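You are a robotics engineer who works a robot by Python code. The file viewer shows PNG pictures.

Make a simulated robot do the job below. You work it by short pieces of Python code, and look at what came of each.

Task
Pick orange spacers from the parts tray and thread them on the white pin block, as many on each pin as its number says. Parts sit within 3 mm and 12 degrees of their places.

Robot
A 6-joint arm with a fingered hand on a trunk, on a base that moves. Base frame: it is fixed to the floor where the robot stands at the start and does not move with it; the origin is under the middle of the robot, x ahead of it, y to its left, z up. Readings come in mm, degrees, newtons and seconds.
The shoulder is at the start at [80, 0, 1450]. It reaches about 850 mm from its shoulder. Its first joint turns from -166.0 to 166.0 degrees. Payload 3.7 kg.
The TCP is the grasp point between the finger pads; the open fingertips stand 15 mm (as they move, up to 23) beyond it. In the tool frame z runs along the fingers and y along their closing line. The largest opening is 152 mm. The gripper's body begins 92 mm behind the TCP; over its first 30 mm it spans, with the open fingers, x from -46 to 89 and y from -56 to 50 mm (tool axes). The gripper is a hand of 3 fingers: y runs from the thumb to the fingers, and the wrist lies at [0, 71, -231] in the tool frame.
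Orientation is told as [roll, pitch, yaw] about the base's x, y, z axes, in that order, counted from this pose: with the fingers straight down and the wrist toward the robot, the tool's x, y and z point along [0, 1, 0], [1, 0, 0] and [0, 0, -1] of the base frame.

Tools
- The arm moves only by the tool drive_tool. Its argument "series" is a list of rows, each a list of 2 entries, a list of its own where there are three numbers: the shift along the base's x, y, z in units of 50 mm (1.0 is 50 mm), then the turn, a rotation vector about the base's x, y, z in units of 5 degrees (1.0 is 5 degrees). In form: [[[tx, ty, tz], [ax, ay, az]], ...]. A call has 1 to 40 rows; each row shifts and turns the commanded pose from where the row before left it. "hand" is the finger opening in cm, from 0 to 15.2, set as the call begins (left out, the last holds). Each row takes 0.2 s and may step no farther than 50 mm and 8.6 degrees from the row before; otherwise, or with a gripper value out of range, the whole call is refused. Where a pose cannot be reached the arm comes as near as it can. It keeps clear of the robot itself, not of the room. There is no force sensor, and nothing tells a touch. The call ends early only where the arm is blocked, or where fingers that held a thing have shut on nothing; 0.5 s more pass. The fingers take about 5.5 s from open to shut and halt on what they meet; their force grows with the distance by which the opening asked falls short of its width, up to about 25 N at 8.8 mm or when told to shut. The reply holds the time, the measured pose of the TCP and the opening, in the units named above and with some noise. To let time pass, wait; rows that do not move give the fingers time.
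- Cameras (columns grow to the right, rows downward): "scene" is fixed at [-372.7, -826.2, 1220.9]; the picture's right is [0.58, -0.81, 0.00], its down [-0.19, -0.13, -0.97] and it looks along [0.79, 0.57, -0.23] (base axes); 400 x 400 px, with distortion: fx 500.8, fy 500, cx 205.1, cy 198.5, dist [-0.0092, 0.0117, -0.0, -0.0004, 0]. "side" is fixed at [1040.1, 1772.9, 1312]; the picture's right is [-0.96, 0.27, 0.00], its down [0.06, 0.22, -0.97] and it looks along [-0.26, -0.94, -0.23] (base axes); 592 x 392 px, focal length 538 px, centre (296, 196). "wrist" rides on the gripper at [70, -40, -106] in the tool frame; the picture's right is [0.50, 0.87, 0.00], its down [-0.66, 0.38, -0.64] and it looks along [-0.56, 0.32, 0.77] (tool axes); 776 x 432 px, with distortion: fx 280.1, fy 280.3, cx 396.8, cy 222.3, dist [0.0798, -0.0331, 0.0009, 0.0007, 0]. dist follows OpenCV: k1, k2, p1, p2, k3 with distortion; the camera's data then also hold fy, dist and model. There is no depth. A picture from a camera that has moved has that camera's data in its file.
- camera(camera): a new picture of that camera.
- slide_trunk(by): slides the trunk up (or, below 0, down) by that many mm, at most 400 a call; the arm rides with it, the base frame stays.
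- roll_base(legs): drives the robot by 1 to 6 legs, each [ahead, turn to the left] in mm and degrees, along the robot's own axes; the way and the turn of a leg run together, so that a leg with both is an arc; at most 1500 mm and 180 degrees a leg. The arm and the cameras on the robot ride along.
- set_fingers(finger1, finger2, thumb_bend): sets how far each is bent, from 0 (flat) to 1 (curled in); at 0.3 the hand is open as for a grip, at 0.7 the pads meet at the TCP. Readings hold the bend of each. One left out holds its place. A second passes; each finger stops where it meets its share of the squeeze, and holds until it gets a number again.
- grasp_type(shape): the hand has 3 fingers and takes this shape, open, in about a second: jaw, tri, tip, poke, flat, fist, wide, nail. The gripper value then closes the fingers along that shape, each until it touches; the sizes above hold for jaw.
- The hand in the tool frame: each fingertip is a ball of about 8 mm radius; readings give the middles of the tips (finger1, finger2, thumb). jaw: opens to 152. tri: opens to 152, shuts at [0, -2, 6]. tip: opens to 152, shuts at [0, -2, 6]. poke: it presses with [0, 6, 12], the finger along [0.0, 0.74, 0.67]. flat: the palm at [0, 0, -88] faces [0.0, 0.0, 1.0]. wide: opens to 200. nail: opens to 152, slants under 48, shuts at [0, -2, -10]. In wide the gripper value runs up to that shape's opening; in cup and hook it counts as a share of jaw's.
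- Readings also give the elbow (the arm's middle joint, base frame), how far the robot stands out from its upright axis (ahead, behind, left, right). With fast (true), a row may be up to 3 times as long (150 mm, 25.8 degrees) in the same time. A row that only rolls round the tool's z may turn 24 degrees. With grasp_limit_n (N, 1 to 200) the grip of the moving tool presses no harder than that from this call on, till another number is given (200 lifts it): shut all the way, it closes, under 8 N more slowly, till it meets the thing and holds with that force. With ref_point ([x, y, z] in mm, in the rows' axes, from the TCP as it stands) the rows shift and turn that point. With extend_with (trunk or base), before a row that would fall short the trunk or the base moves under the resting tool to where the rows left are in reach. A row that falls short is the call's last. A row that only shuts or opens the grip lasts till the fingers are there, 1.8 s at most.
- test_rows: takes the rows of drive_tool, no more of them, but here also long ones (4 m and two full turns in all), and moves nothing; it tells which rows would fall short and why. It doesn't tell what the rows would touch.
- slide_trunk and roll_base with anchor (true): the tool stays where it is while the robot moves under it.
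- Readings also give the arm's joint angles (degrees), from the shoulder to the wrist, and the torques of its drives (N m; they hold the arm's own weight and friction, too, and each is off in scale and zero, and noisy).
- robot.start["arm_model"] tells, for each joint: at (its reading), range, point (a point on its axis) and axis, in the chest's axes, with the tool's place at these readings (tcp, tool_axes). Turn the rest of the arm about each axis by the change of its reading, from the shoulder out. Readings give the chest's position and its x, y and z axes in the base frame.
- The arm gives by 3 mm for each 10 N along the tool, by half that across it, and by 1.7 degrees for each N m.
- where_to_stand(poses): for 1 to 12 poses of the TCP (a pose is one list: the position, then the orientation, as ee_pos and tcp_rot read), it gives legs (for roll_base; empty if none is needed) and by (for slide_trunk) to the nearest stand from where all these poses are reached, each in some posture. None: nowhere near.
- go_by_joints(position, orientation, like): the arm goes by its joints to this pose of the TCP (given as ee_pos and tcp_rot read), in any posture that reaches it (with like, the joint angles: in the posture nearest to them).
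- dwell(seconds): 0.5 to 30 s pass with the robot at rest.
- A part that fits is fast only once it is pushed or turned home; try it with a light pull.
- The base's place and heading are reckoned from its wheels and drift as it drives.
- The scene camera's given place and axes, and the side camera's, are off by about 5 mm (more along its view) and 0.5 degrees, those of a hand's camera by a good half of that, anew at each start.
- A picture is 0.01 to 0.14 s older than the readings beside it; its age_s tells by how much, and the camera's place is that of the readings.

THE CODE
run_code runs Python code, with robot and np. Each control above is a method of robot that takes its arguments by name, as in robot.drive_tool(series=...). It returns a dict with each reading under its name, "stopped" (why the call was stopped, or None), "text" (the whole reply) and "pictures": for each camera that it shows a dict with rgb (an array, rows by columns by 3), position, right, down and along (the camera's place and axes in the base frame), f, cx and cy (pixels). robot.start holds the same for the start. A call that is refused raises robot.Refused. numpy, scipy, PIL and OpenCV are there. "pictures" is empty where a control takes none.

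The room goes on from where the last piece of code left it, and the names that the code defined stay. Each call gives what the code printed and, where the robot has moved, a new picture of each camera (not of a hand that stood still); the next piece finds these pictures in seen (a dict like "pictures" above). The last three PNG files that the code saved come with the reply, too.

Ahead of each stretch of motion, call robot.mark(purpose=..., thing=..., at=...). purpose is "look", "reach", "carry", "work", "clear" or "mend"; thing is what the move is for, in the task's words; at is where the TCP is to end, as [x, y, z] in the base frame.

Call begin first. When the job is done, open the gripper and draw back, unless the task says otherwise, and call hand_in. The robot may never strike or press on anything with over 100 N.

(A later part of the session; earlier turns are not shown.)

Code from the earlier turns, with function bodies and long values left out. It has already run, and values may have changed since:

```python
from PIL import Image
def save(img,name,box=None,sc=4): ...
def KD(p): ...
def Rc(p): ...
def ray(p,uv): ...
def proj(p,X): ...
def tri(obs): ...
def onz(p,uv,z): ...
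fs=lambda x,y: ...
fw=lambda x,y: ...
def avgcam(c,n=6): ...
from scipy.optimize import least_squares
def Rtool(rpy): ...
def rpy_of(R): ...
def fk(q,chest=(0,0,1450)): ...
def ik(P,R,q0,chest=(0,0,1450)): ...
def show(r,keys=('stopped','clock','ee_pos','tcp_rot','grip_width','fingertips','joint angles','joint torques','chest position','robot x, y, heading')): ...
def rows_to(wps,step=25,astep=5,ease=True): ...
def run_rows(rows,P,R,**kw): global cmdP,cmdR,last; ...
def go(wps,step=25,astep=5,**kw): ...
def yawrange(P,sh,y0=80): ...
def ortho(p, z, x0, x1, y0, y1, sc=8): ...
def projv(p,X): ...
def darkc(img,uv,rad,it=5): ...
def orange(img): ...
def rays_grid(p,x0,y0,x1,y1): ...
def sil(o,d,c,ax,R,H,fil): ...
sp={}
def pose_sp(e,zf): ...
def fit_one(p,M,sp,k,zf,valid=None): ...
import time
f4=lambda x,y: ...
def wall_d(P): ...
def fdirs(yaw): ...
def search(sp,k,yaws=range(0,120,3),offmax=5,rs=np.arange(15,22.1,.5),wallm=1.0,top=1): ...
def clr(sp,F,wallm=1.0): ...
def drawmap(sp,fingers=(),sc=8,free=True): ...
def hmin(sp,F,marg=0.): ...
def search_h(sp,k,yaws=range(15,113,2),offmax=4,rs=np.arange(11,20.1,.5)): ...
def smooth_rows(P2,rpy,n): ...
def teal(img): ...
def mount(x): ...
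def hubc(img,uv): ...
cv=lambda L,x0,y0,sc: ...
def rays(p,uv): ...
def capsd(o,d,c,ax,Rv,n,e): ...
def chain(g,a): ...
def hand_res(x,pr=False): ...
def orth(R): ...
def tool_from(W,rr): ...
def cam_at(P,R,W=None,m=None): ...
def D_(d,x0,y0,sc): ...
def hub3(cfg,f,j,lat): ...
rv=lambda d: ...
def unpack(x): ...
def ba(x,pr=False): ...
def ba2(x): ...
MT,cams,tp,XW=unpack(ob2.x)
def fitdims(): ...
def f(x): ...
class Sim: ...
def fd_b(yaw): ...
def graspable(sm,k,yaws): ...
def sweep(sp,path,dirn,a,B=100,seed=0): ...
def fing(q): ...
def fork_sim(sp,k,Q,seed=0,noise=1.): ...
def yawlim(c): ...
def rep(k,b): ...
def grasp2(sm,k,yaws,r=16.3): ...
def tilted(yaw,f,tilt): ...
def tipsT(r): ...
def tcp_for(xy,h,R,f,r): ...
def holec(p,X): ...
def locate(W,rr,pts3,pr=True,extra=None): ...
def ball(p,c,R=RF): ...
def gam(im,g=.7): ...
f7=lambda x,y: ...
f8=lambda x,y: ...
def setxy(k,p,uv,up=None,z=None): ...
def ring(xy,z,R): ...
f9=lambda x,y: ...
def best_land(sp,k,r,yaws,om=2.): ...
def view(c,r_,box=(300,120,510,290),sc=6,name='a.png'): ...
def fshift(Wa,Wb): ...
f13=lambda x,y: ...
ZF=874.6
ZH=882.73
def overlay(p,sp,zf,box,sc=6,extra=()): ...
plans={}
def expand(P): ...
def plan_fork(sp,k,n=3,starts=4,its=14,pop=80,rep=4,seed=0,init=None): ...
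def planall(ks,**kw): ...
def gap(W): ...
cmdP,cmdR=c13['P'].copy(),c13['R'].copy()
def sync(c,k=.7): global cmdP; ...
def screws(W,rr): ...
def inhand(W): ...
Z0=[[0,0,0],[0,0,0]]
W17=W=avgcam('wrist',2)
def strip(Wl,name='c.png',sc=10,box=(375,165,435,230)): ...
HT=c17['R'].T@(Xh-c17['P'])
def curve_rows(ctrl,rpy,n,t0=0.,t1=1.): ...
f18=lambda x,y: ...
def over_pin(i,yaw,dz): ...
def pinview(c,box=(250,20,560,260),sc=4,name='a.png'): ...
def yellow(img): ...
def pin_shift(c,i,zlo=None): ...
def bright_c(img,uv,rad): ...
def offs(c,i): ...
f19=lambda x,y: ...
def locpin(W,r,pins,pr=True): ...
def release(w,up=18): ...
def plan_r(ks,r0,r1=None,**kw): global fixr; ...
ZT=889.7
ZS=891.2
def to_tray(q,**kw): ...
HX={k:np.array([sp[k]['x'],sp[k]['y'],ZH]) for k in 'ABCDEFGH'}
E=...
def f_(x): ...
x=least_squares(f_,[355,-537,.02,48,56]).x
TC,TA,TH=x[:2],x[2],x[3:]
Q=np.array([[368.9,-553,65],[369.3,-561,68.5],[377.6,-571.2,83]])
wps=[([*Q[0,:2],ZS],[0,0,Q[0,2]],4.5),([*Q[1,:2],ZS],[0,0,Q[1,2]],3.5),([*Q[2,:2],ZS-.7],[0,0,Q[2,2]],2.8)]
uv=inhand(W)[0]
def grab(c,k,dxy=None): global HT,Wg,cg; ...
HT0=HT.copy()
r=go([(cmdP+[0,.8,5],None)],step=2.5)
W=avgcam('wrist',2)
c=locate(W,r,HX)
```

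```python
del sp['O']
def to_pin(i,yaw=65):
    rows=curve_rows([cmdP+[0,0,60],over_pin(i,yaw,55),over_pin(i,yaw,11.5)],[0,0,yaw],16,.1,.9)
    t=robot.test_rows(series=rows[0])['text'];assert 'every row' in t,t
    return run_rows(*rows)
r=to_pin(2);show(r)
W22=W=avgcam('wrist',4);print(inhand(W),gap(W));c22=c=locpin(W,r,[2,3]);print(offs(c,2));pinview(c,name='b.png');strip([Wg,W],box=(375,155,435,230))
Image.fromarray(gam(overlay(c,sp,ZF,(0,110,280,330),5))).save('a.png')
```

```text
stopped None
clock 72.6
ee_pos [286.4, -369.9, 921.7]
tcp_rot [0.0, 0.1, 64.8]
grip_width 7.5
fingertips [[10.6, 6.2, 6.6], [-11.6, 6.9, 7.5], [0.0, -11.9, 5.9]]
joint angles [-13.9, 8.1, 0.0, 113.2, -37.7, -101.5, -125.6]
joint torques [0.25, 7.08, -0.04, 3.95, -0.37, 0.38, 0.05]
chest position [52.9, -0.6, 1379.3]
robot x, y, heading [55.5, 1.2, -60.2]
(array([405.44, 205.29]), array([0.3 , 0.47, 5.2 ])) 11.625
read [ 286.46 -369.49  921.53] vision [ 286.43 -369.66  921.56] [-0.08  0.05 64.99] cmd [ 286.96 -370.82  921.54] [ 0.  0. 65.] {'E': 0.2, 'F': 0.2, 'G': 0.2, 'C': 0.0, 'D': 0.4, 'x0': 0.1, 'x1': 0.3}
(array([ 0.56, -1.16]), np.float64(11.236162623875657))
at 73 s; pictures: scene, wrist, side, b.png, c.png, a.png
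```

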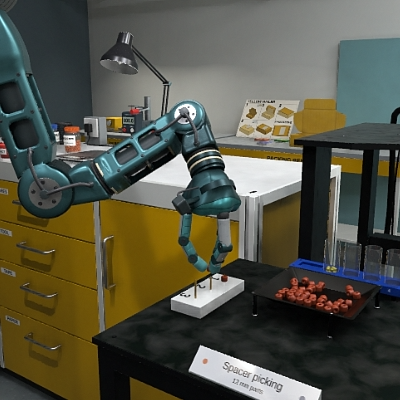

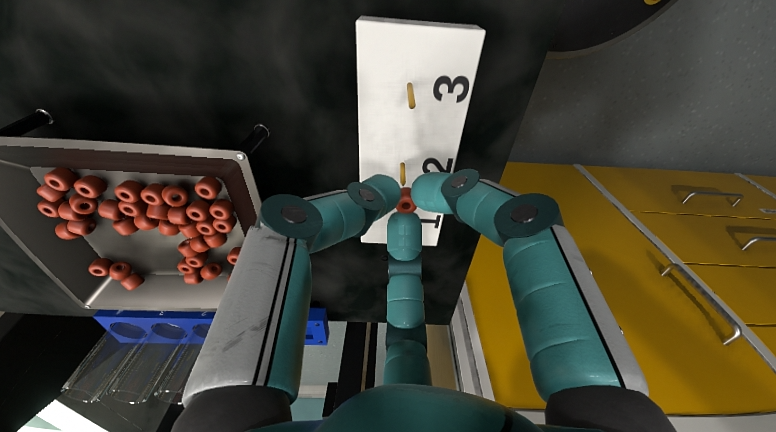

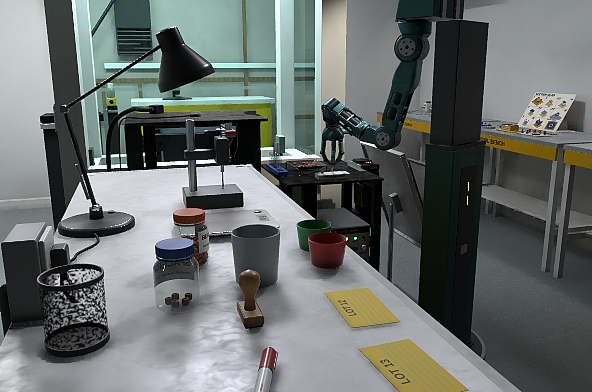

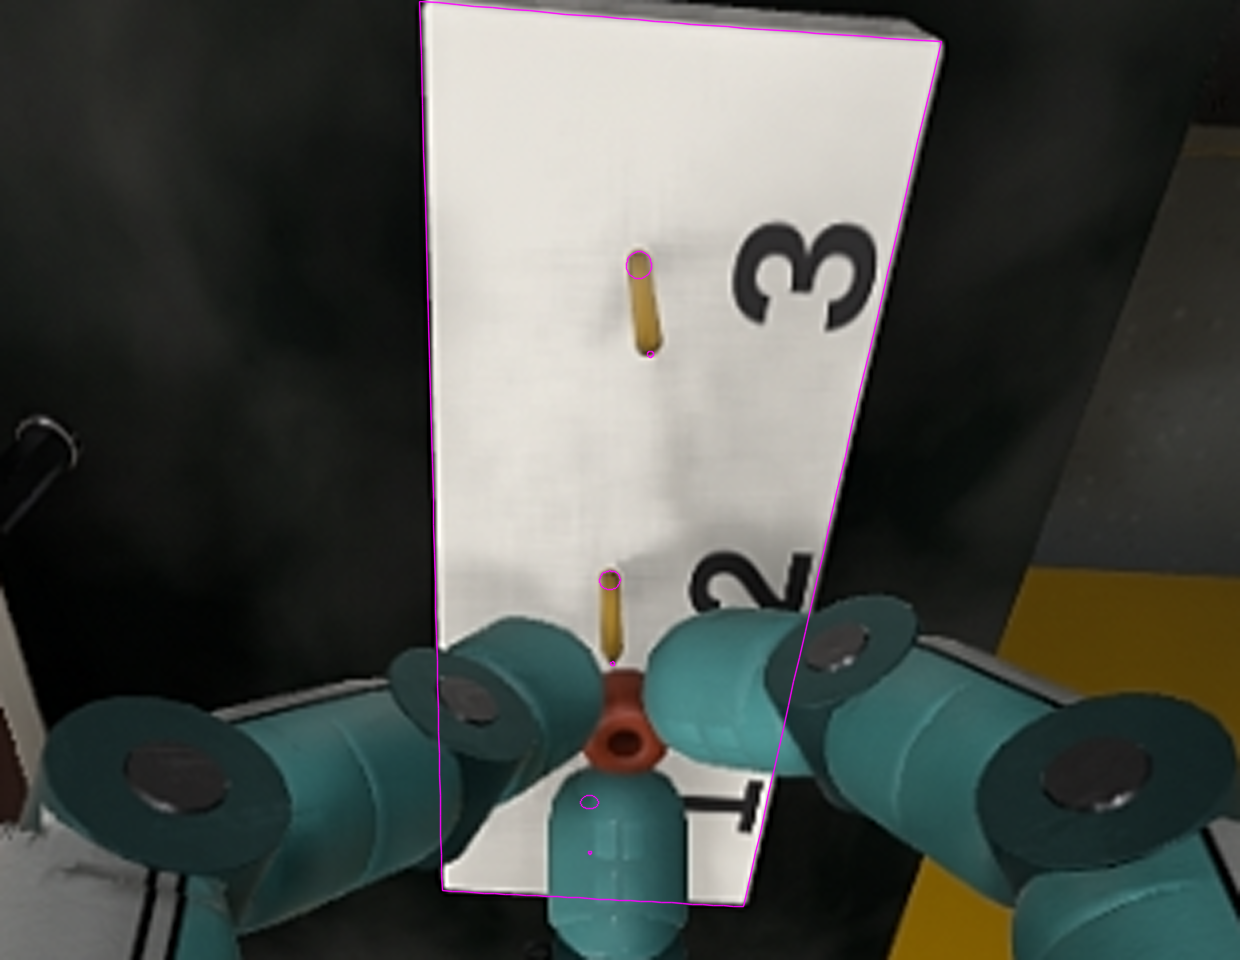

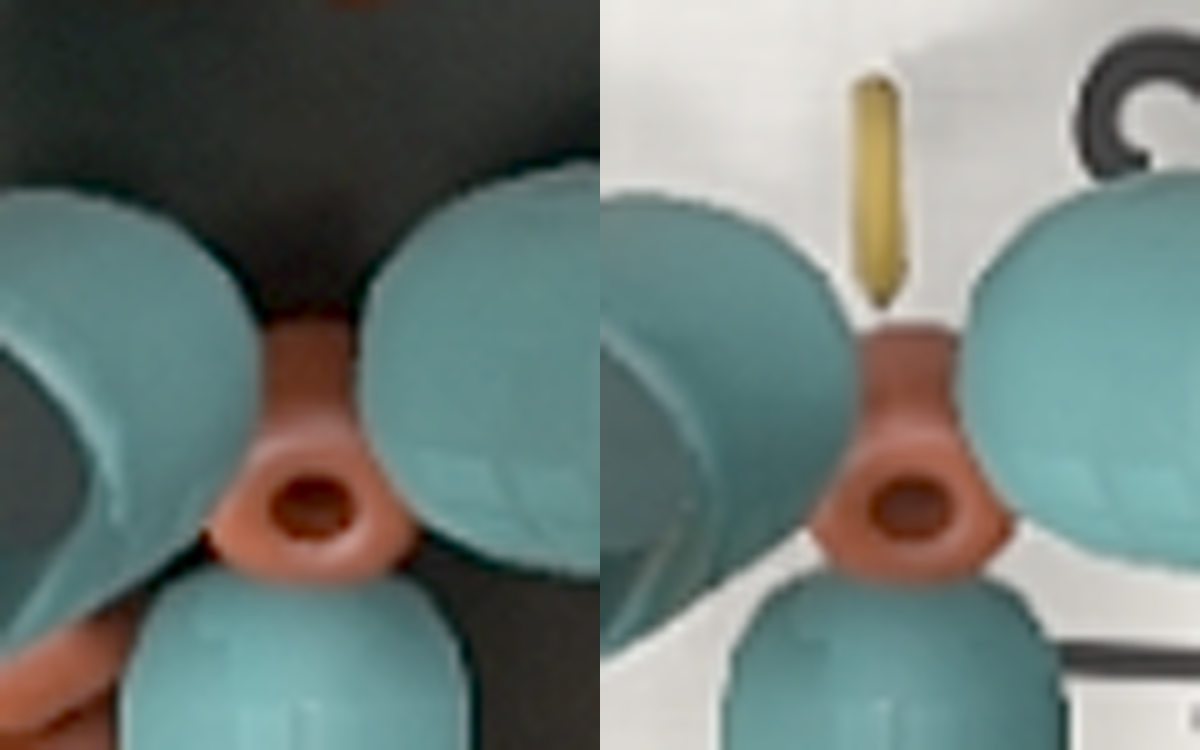

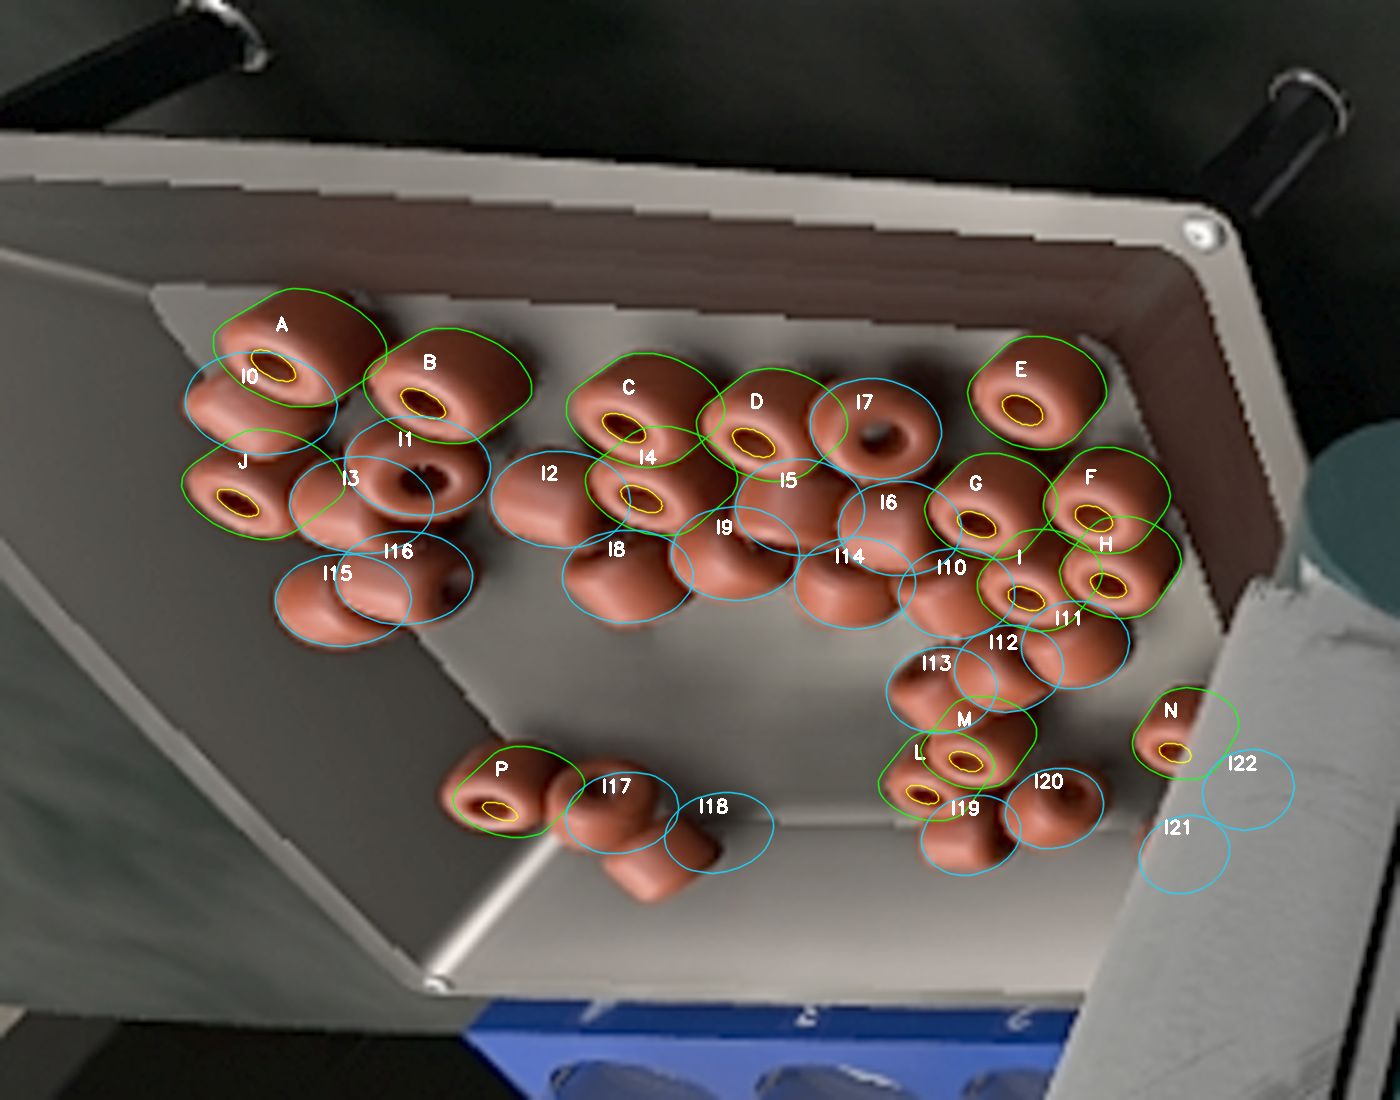

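```python
f22=lambda x,y:cv([(x,y)],0,110,5)[0]
setxy('l17',c22,f22(602,803),z=880.3);setxy('l18',c22,f22(660,857),z=882);setxy('P',c22,f22(488,807),z=884)
def thread(i,n_on,c,pins):
    d,h=offs(c,i)
    r=go([(cmdP+np.r_[d,-(h-4)],None,4),(cmdP+np.r_[d,-(h-1.2)],None,3)])
    W=avgcam('wrist',3);c=locpin(W,r,pins);d,h=offs(c,i);print('at tip',d,h,inhand(W)[0]);Wa=W
    if np.linalg.norm(d)>1.0: strip([W],box=(375,155,435,230));return c,r
    depth=10*(i-n_on)+4-2.5
    r=go([(cmdP+np.r_[.6*d,-(h+4)],None,2.7),(cmdP+np.r_[.6*d,-(h+depth)],None,4)]);show(r,('stopped','clock','grip_width','joint torques'))
    W=avgcam('wrist',3);c=locpin(W,r,pins);print('down',offs(c,i),inhand(W)[0]);strip([Wa,W],box=(375,155,435,230));return c,r
c,r=thread(2,0,c22,[3])
```

```text
read [ 287.53 -370.17  912.4 ] vision [ 287.57 -371.25  911.87] [-0.09  0.05 64.97] cmd [ 287.52 -371.98  911.51] [ 0.  0. 65.] {'E': 0.2, 'F': 0.2, 'G': 0.2, 'C': 0.1, 'D': 0.4, 'x0': 0.4}
at tip [-0.59  0.44] 1.5443963925895332 [405.48 205.28]
stopped None
clock 75.8
grip_width 7.1
joint torques [-0.17, 6.78, -0.08, 4.52, -0.47, 0.33, 0.03]
read [ 286.92 -370.87  887.95] vision [ 287.1  -371.47  887.62] [-0.03  0.06 64.9 ] cmd [ 287.17 -371.72  888.46] [ 0.  0. 65.] {'E': 0.4, 'F': 0.8, 'G': 3.2, 'C': 0.4, 'D': 2.0, 'x0': 0.1}
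down (array([-0.1 ,  0.65]), np.float64(-22.70620605873694)) [403.22 205.2 ]
at 76 s; pictures: scene, wrist, side, c.png
```

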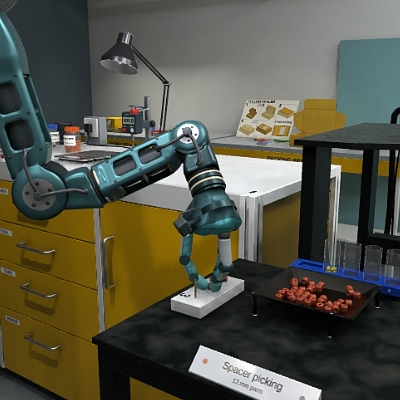

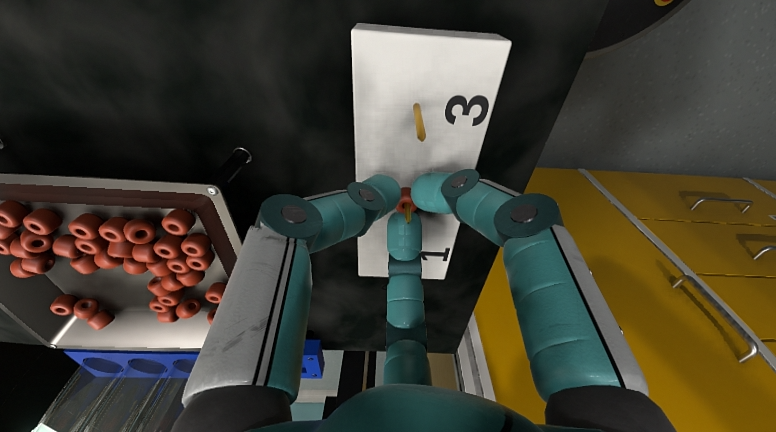

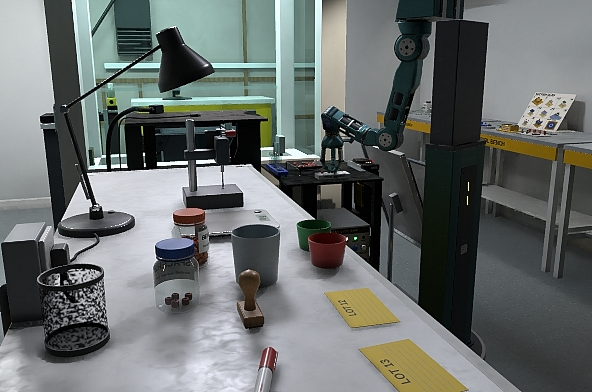

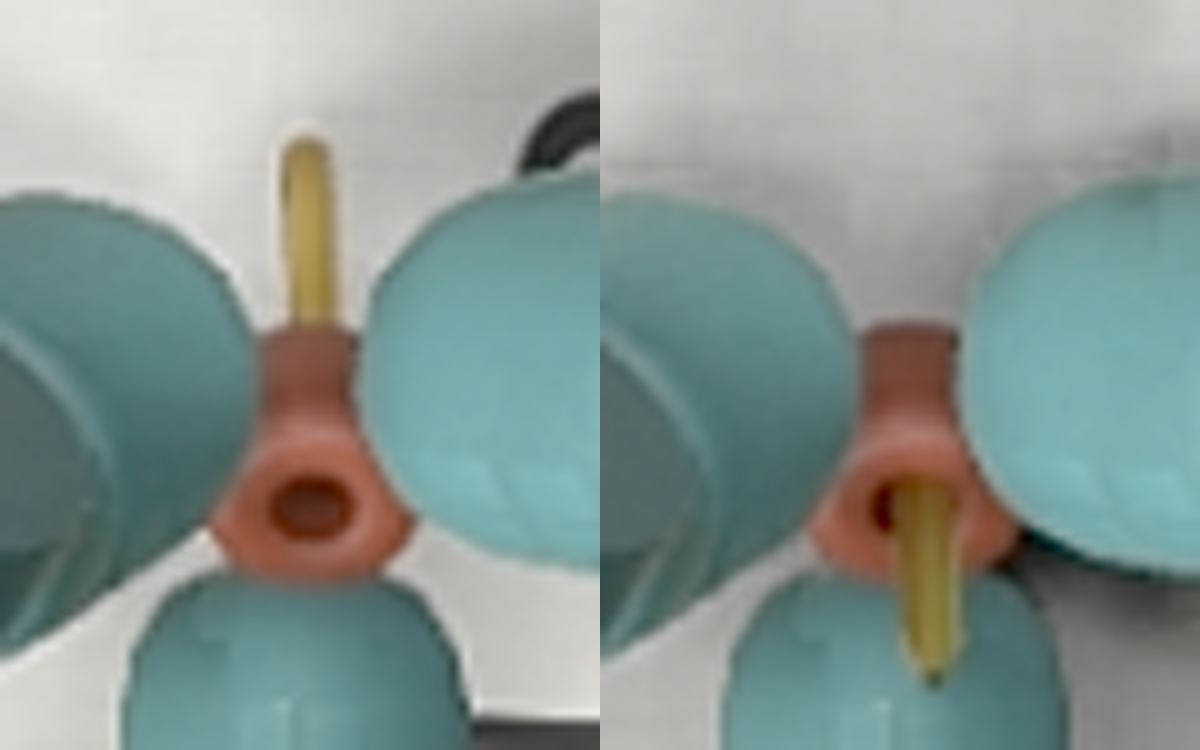

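```python
import copy
def after(st,k,b):
    s2=b[2].state(int(np.argsort(b[2].score)[50]));del s2[k];return s2
def pic(st,b,sc=3):
    F=fing(b[1])[0];return drawmap(st,[(F[0],(0,255,255))]+[(f,(255,255,255)) for f in F[1:-1]]+[(F[-1],(255,0,255))],sc)
def rollout(st,seq,**kw):
    ims=[];out=[]
    for k in seq:
        b=plan_fork(st,k,**kw);rep(k,b);ims.append(pic(st,b));out.append((st,b));st=after(st,k,b)
    return out,st,ims
t0=time.time()
o1,st1,im1=rollout(sp,['L','M'],starts=3,its=14)
ims=list(im1)
for k in('N','I','l4','B'):
    b=plan_fork(st1,k,n=4,starts=3,its=16);rep(k,b);ims.append(pic(st1,b))
print(time.time()-t0)
Image.fromarray(np.vstack([np.hstack(ims[:3]),np.hstack(ims[3:])])).save('a.png')
```

```text
L score -1.9 ok 1.00 land 3.7 jam 0.5 oth 17.9 mv 68 wl 3.4 [[376.3, -551.2, 75.1, 17.2], [381.2, -538.3, 77.6, 17.2], [383.0, -528.2, 79.3, 17.2]]
M score -2.0 ok 1.00 land 2.5 jam 0.5 oth 15.2 mv 48 wl 3.6 [[379.9, -535.7, 64.4, 17.1], [379.6, -522.1, 66.0, 17.1], [382.4, -514.5, 76.1, 17.1]]
N score -8.8 ok 0.84 land 1.3 jam 1.1 oth 15.8 mv 147 wl 7.0 [[372.8, -520.5, 44.4, 13.2], [361.3, -505.5, 46.7, 13.2], [364.3, -498.2, 85.7, 17.3], [373.2, -499.1, 94.1, 17.3]]
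I score -15.6 ok 0.62 land 3.7 jam 1.6 oth 11.7 mv 227 wl 3.2 [[368.7, -532.9, 40.1, 10.7], [349.7, -530.7, 48.5, 10.7], [354.2, -505.5, 27.9, 10.7], [340.2, -503.2, 23.3, 18.5]]
l4 score -13.8 ok 0.77 land 2.6 jam 1.3 oth 11.3 mv 220 wl 5.5 [[371.0, -552.9, 51.5, 17.6], [349.7, -543.6, 45.4, 17.6], [334.5, -545.0, 42.2, 17.6], [324.5, -555.2, 47.1, 17.6]]
B score -20.7 ok 0.46 land 3.1 jam 3.0 oth 7.3 mv 179 wl 5.1 [[373.0, -555.4, 70.4, 20.5], [346.4, -558.7, 53.1, 20.5], [324.2, -561.7, 62.4, 20.5], [322.0, -558.9, 67.7, 16.7]]
58.59334969520569
at 76 s; pictures: a.png
```

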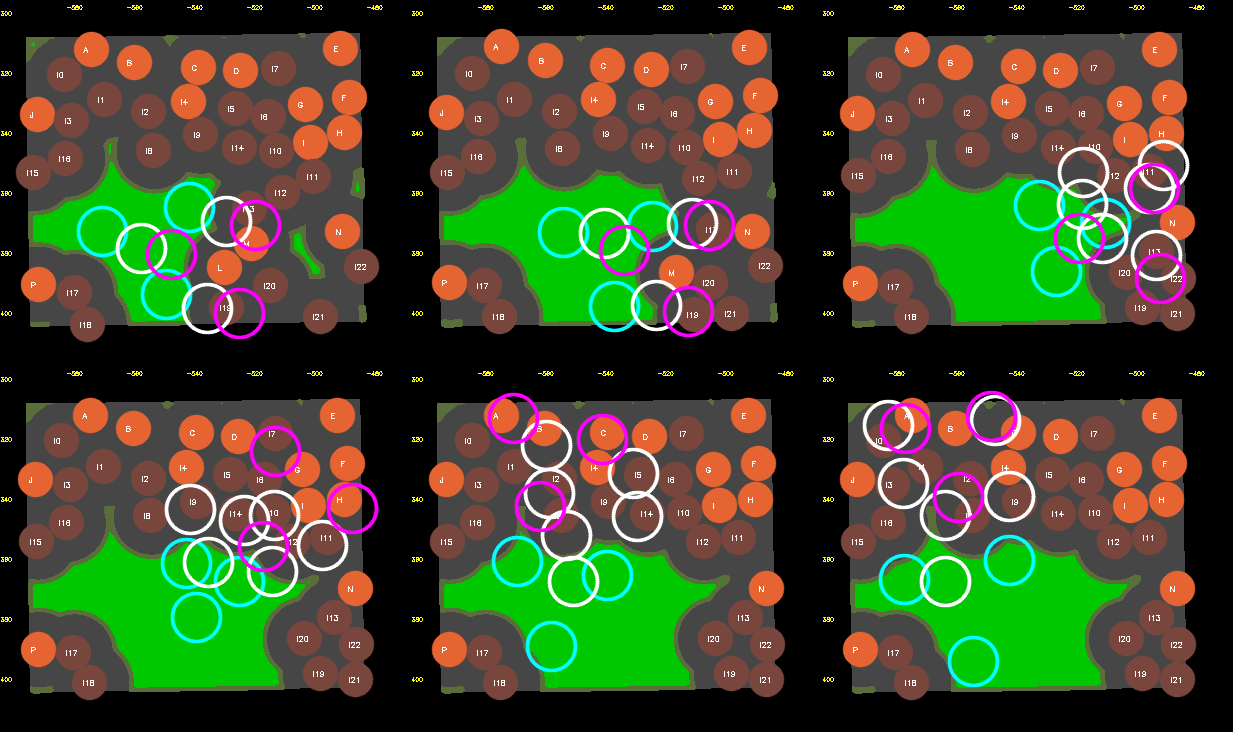

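```python
plan_r('L',17.2,17.2,init=[o1[0][1][1],[[378,-550,85,17.2],[381,-540,88,17.2],[383,-527.5,90,17.2]]],its=18,pop=100)
Q=plans['L'][1]
r=release(1.8,up=28)
W=avgcam('wrist',2);strip([W],box=(365,145,445,230));print(gap(W))
robot.mark(purpose='reach',thing='orange spacer',at=[Q[-1,0],Q[-1,1],ZT])
r=to_tray(Q[0]);show(r)
W=avgcam('wrist',3);c=locate(W,r,HX);view(c,17.2,(280,50,560,260),5,'b.png')
```

```text
L score -1.8 ok 1.00 land 3.2 jam 0.4 oth 18.0 mv 66 wl 3.4 [[378.3, -551.1, 80.7, 17.2], [383.0, -537.3, 81.5, 17.2], [383.7, -528.1, 85.5, 17.2]]
29.25
stopped None
clock 80.6
ee_pos [378.8, -550.5, 904.2]
tcp_rot [0.0, -0.2, 80.5]
grip_width 16.8
fingertips [[15.0, 9.3, 7.0], [-14.8, 9.5, 7.4], [-0.1, -16.5, 5.8]]
joint angles [-6.2, 39.3, 0.0, 58.0, -29.0, -69.6, -131.2]
joint torques [0.19, 14.17, 0.22, 5.02, -0.49, 0.38, 0.05]
chest position [52.9, -0.6, 1379.3]
robot x, y, heading [55.5, 1.2, -60.2]
read [ 378.33 -550.46  904.2 ] vision [ 378.66 -550.61  905.32] [-0.   -0.16 80.56] cmd [ 378.33 -551.11  904.7 ] [ 0.    0.   80.74] {'A': 0.2, 'B': 0.3, 'C': 0.2, 'D': 0.6, 'E': 0.2, 'F': 0.1, 'G': 0.1, 'H': 0.3, 'J': 0.3}
tips [[365.4, -539.7], [394.8, -544.6], [375.8, -567.6]] [16.3  16.3  16.22]
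at 81 s; pictures: scene, wrist, side, a.png, c.png, b.png
```

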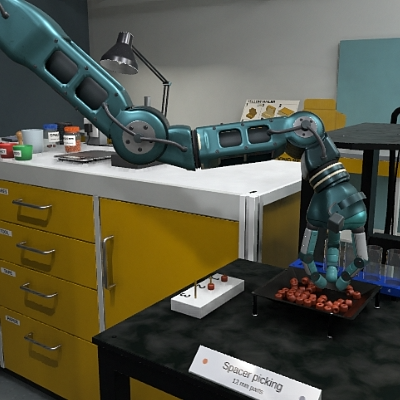

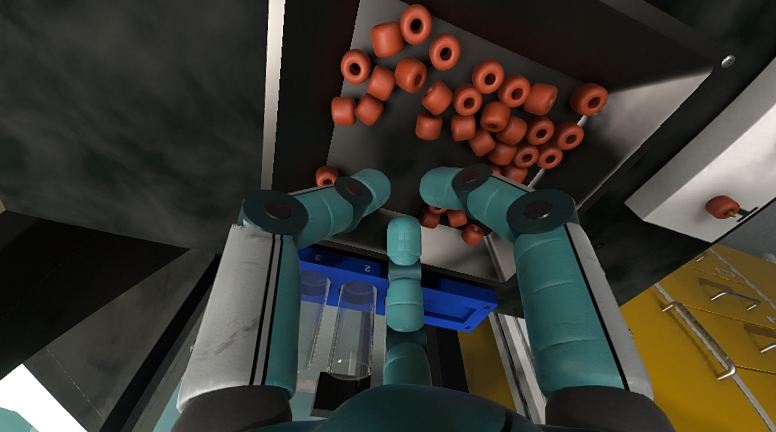

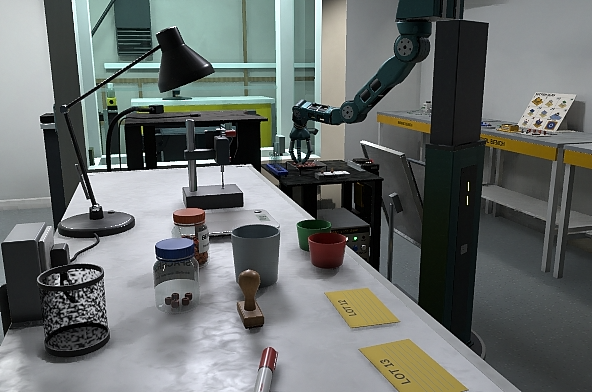

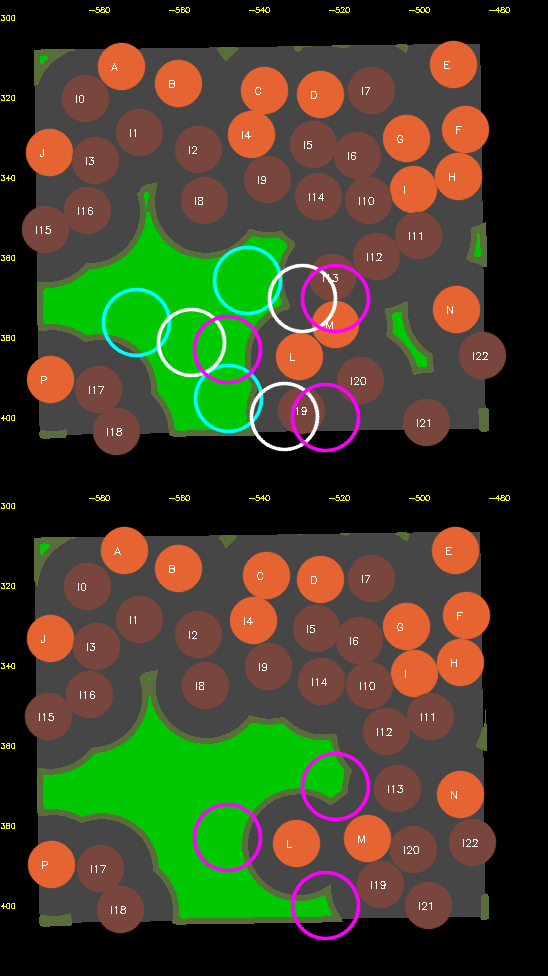

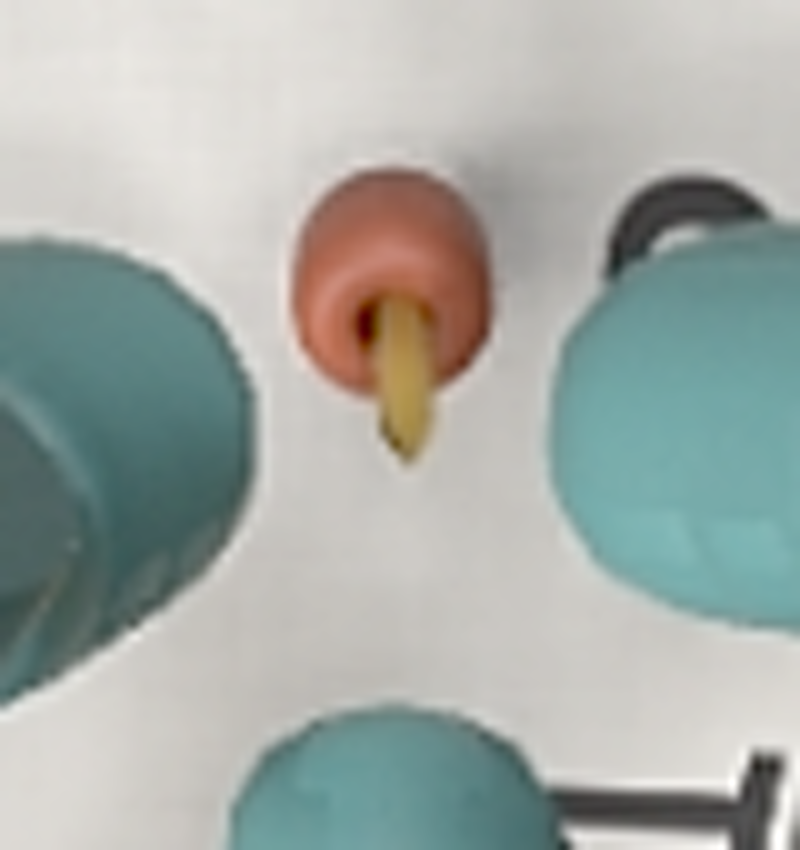

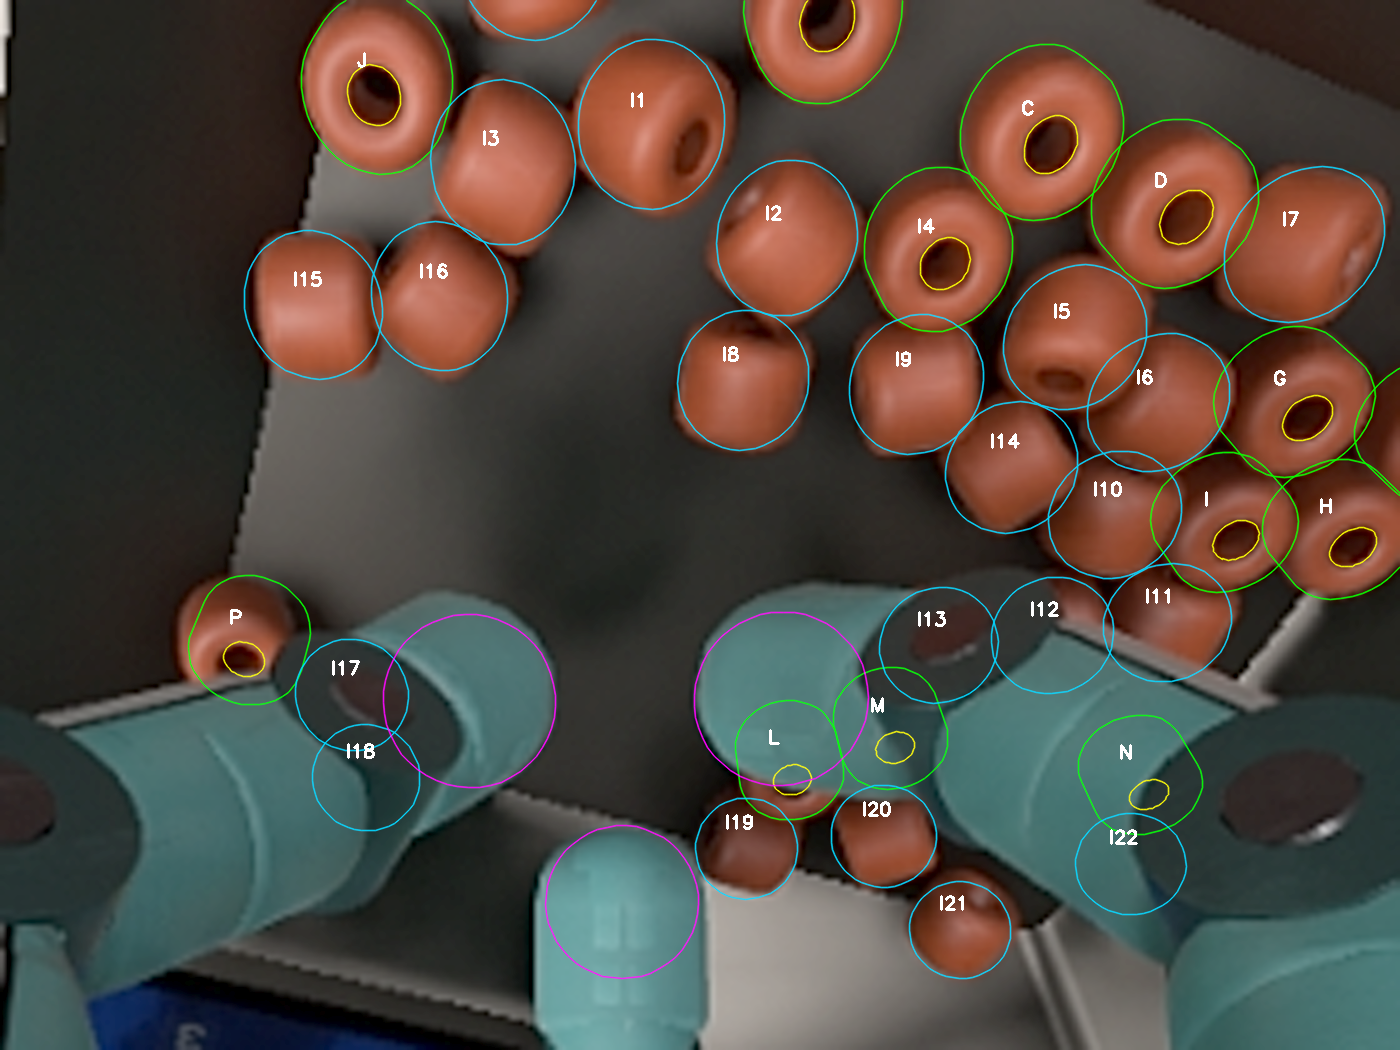

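```python
def fork(Q,c,zs=891.5):
    sync(c)
    wps=[([*Q[0,:2],zs],[0,0,Q[0,2]],4.5)]+[([*q[:2],zs],[0,0,q[2]],3) for q in Q[1:-1]]+[([*Q[-1,:2],zs-.5],[0,0,Q[-1,2]],2.8)]
    t=robot.test_rows(series=rows_to(wps)[0])['text'];assert 'every row' in t,t
    r=go(wps);show(r);return r
r=fork(Q,c)
W=avgcam('wrist',3);c=locate(W,r,HX);print(inhand(W));view(c,17.2,(310,110,540,280),6)
save(gam(avgcam('scene',4)['rgb']),'b.png',(260,245,400,325),10)
```

```text
stopped None
clock 83.7
ee_pos [382.8, -527.3, 891.1]
tcp_rot [-0.1, 0.0, 85.3]
grip_width 16.8
fingertips [[15.0, 9.3, 7.0], [-14.8, 9.5, 7.4], [-0.1, -16.5, 5.8]]
joint angles [-7.7, 34.8, 0.0, 63.6, -27.5, -68.9, -134.7]
joint torques [0.0, 13.71, -0.16, 4.49, -0.4, 0.42, 0.06]
chest position [52.9, -0.6, 1379.3]
robot x, y, heading [55.5, 1.2, -60.2]
read [ 382.71 -527.47  891.42] vision [ 383.08 -528.06  891.78] [-0.07  0.06 85.31] cmd [ 383.69 -528.11  891.  ] [ 0.    0.   85.47] {'C': 0.2, 'D': 1.2, 'E': 0.3, 'F': 1.2, 'G': 0.1, 'H': 0.9, 'J': 0.2}
(array([404.85, 203.92]), array([0.16, 0.25, 6.36]))
tips [[368.9, -518.3], [398.6, -520.7], [381.7, -545.2]] [2.7  2.73 2.74]
at 84 s; pictures: scene, wrist, side, a.png, b.png
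```

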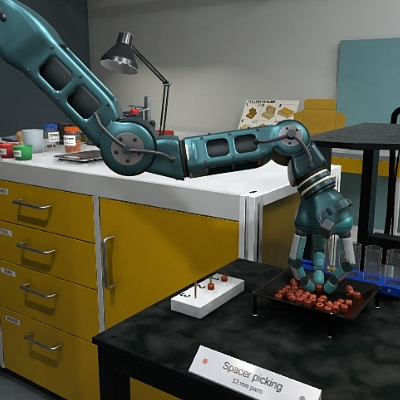

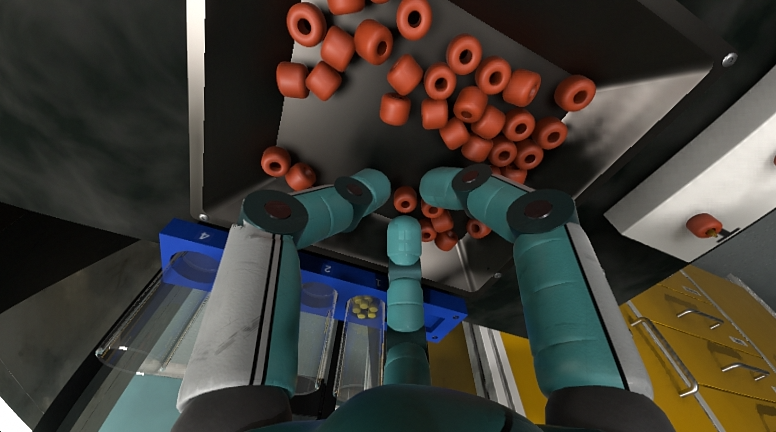

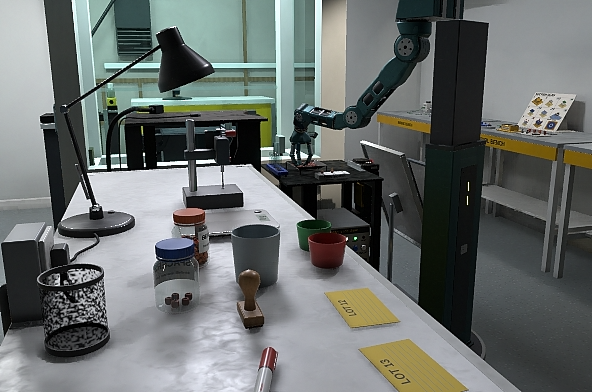

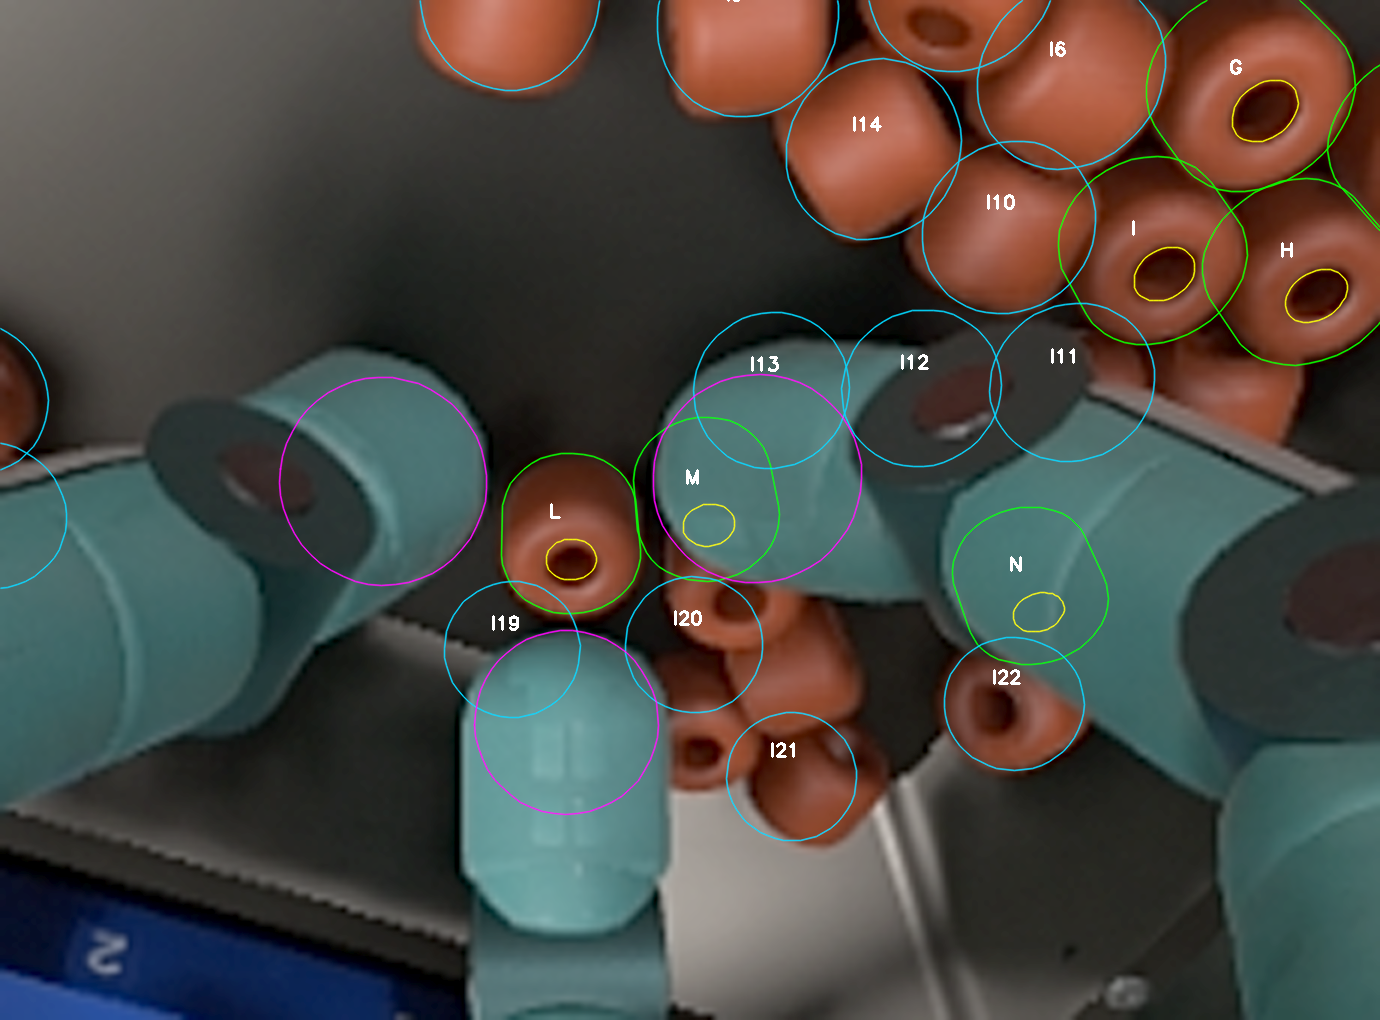

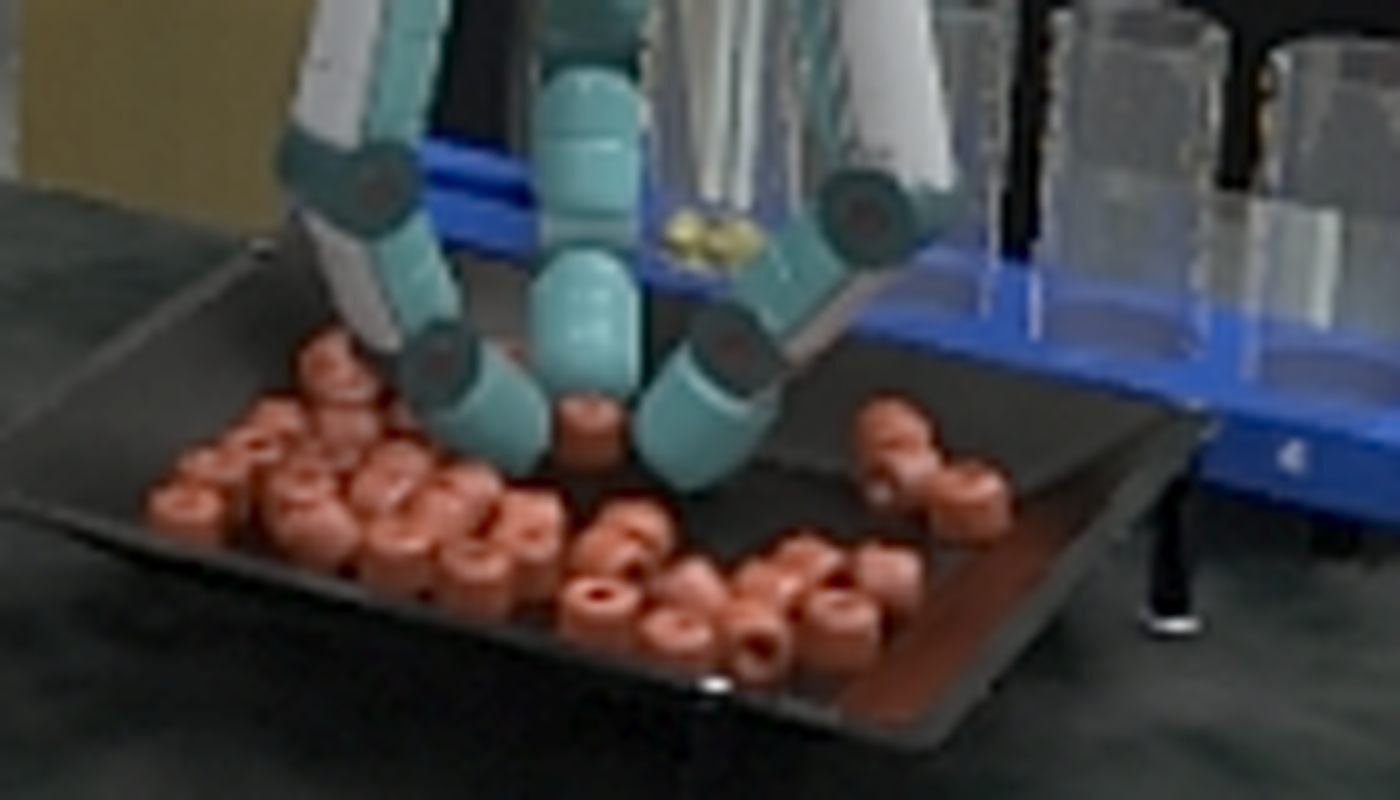

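```python
fz=lambda x,y:cv([(x,y)],310,110,6)[0]
setxy('L',c,inhand(W)[0]);setxy('M',c,fz(741,604));setxy('l19',c,fz(703,752),up=True);setxy('l20',c,fz(795,668),z=880);setxy('l21',c,fz(817,785),z=880.5);print({k:(round(sp[k]['x'],1),round(sp[k]['y'],1)) for k in('L','M','l19','l20','l21')})
def grab(c,k,dxy=None,zg=889.7):
    global HT,Wg,cg
    d=np.array([sp[k]['x'],sp[k]['y']])-(c['P']+c['R']@HT0)[:2] if dxy is None else np.array(dxy)
    dz=zg-(.5*c['P'][2]+.5*cmdP[2])
    r=go([(cmdP+np.r_[d,dz],None,3)])
    r=run_rows([Z0,Z0,Z0],cmdP,cmdR,hand=0,grasp_limit_n=1);show(r,('stopped','clock','grip_width','fingertips','joint torques'))
    Wg=avgcam('wrist',2);cg=locate(Wg,r,HX);uv=inhand(Wg)[0];HT=cg['R'].T@(onz(cg,uv,ZH)-cg['P']);print(uv,'HT',HT,'gap',gap(Wg));return r
def testlift(i):
    robot.mark(purpose='carry',thing='orange spacer',at=over_pin(i,65,-11).tolist())
    r=go([(cmdP+[0,0,5],None)],step=2.5);W=avgcam('wrist',2);d=np.linalg.norm(inhand(W)[0]-inhand(Wg)[0]);print('shift px',d,gap(W),r['grip_width']);strip([Wg,W]);return r,W,d
r=grab(c,'L')
if 10.5<gap(Wg)<16: r,W,d=testlift(2)
```

```text
{'L': (np.float64(384.7), np.float64(-526.9)), 'M': (np.float64(382.2), np.float64(-511.7)), 'l19': (np.float64(398.9), np.float64(-506.3)), 'l20': (np.float64(388.2), np.float64(-502.3)), 'l21': (np.float64(399.7), np.float64(-493.0))}
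stopped None
clock 86.0
grip_width 8.2
fingertips [[11.7, 6.5, 6.2], [-11.8, 7.2, 6.9], [0.2, -12.1, 5.6]]
joint torques [-0.17, 12.19, 0.22, 3.88, -0.34, 0.33, 0.03]
read [ 384.19 -526.35  889.42] vision [ 383.92 -527.02  889.89] [-0.04 -0.01 85.26] cmd [ 384.39 -527.    889.31] [ 0.    0.   85.47] {'C': 0.1, 'D': 1.0, 'E': 0.2, 'F': 1.2, 'G': 0.1, 'H': 1.0}
[405.51 204.41] HT [-0.43  1.01  7.16] gap 12.875
shift px 0.20388709701751936 13.0 8.3
at 87 s; pictures: scene, wrist, side, c.png
```

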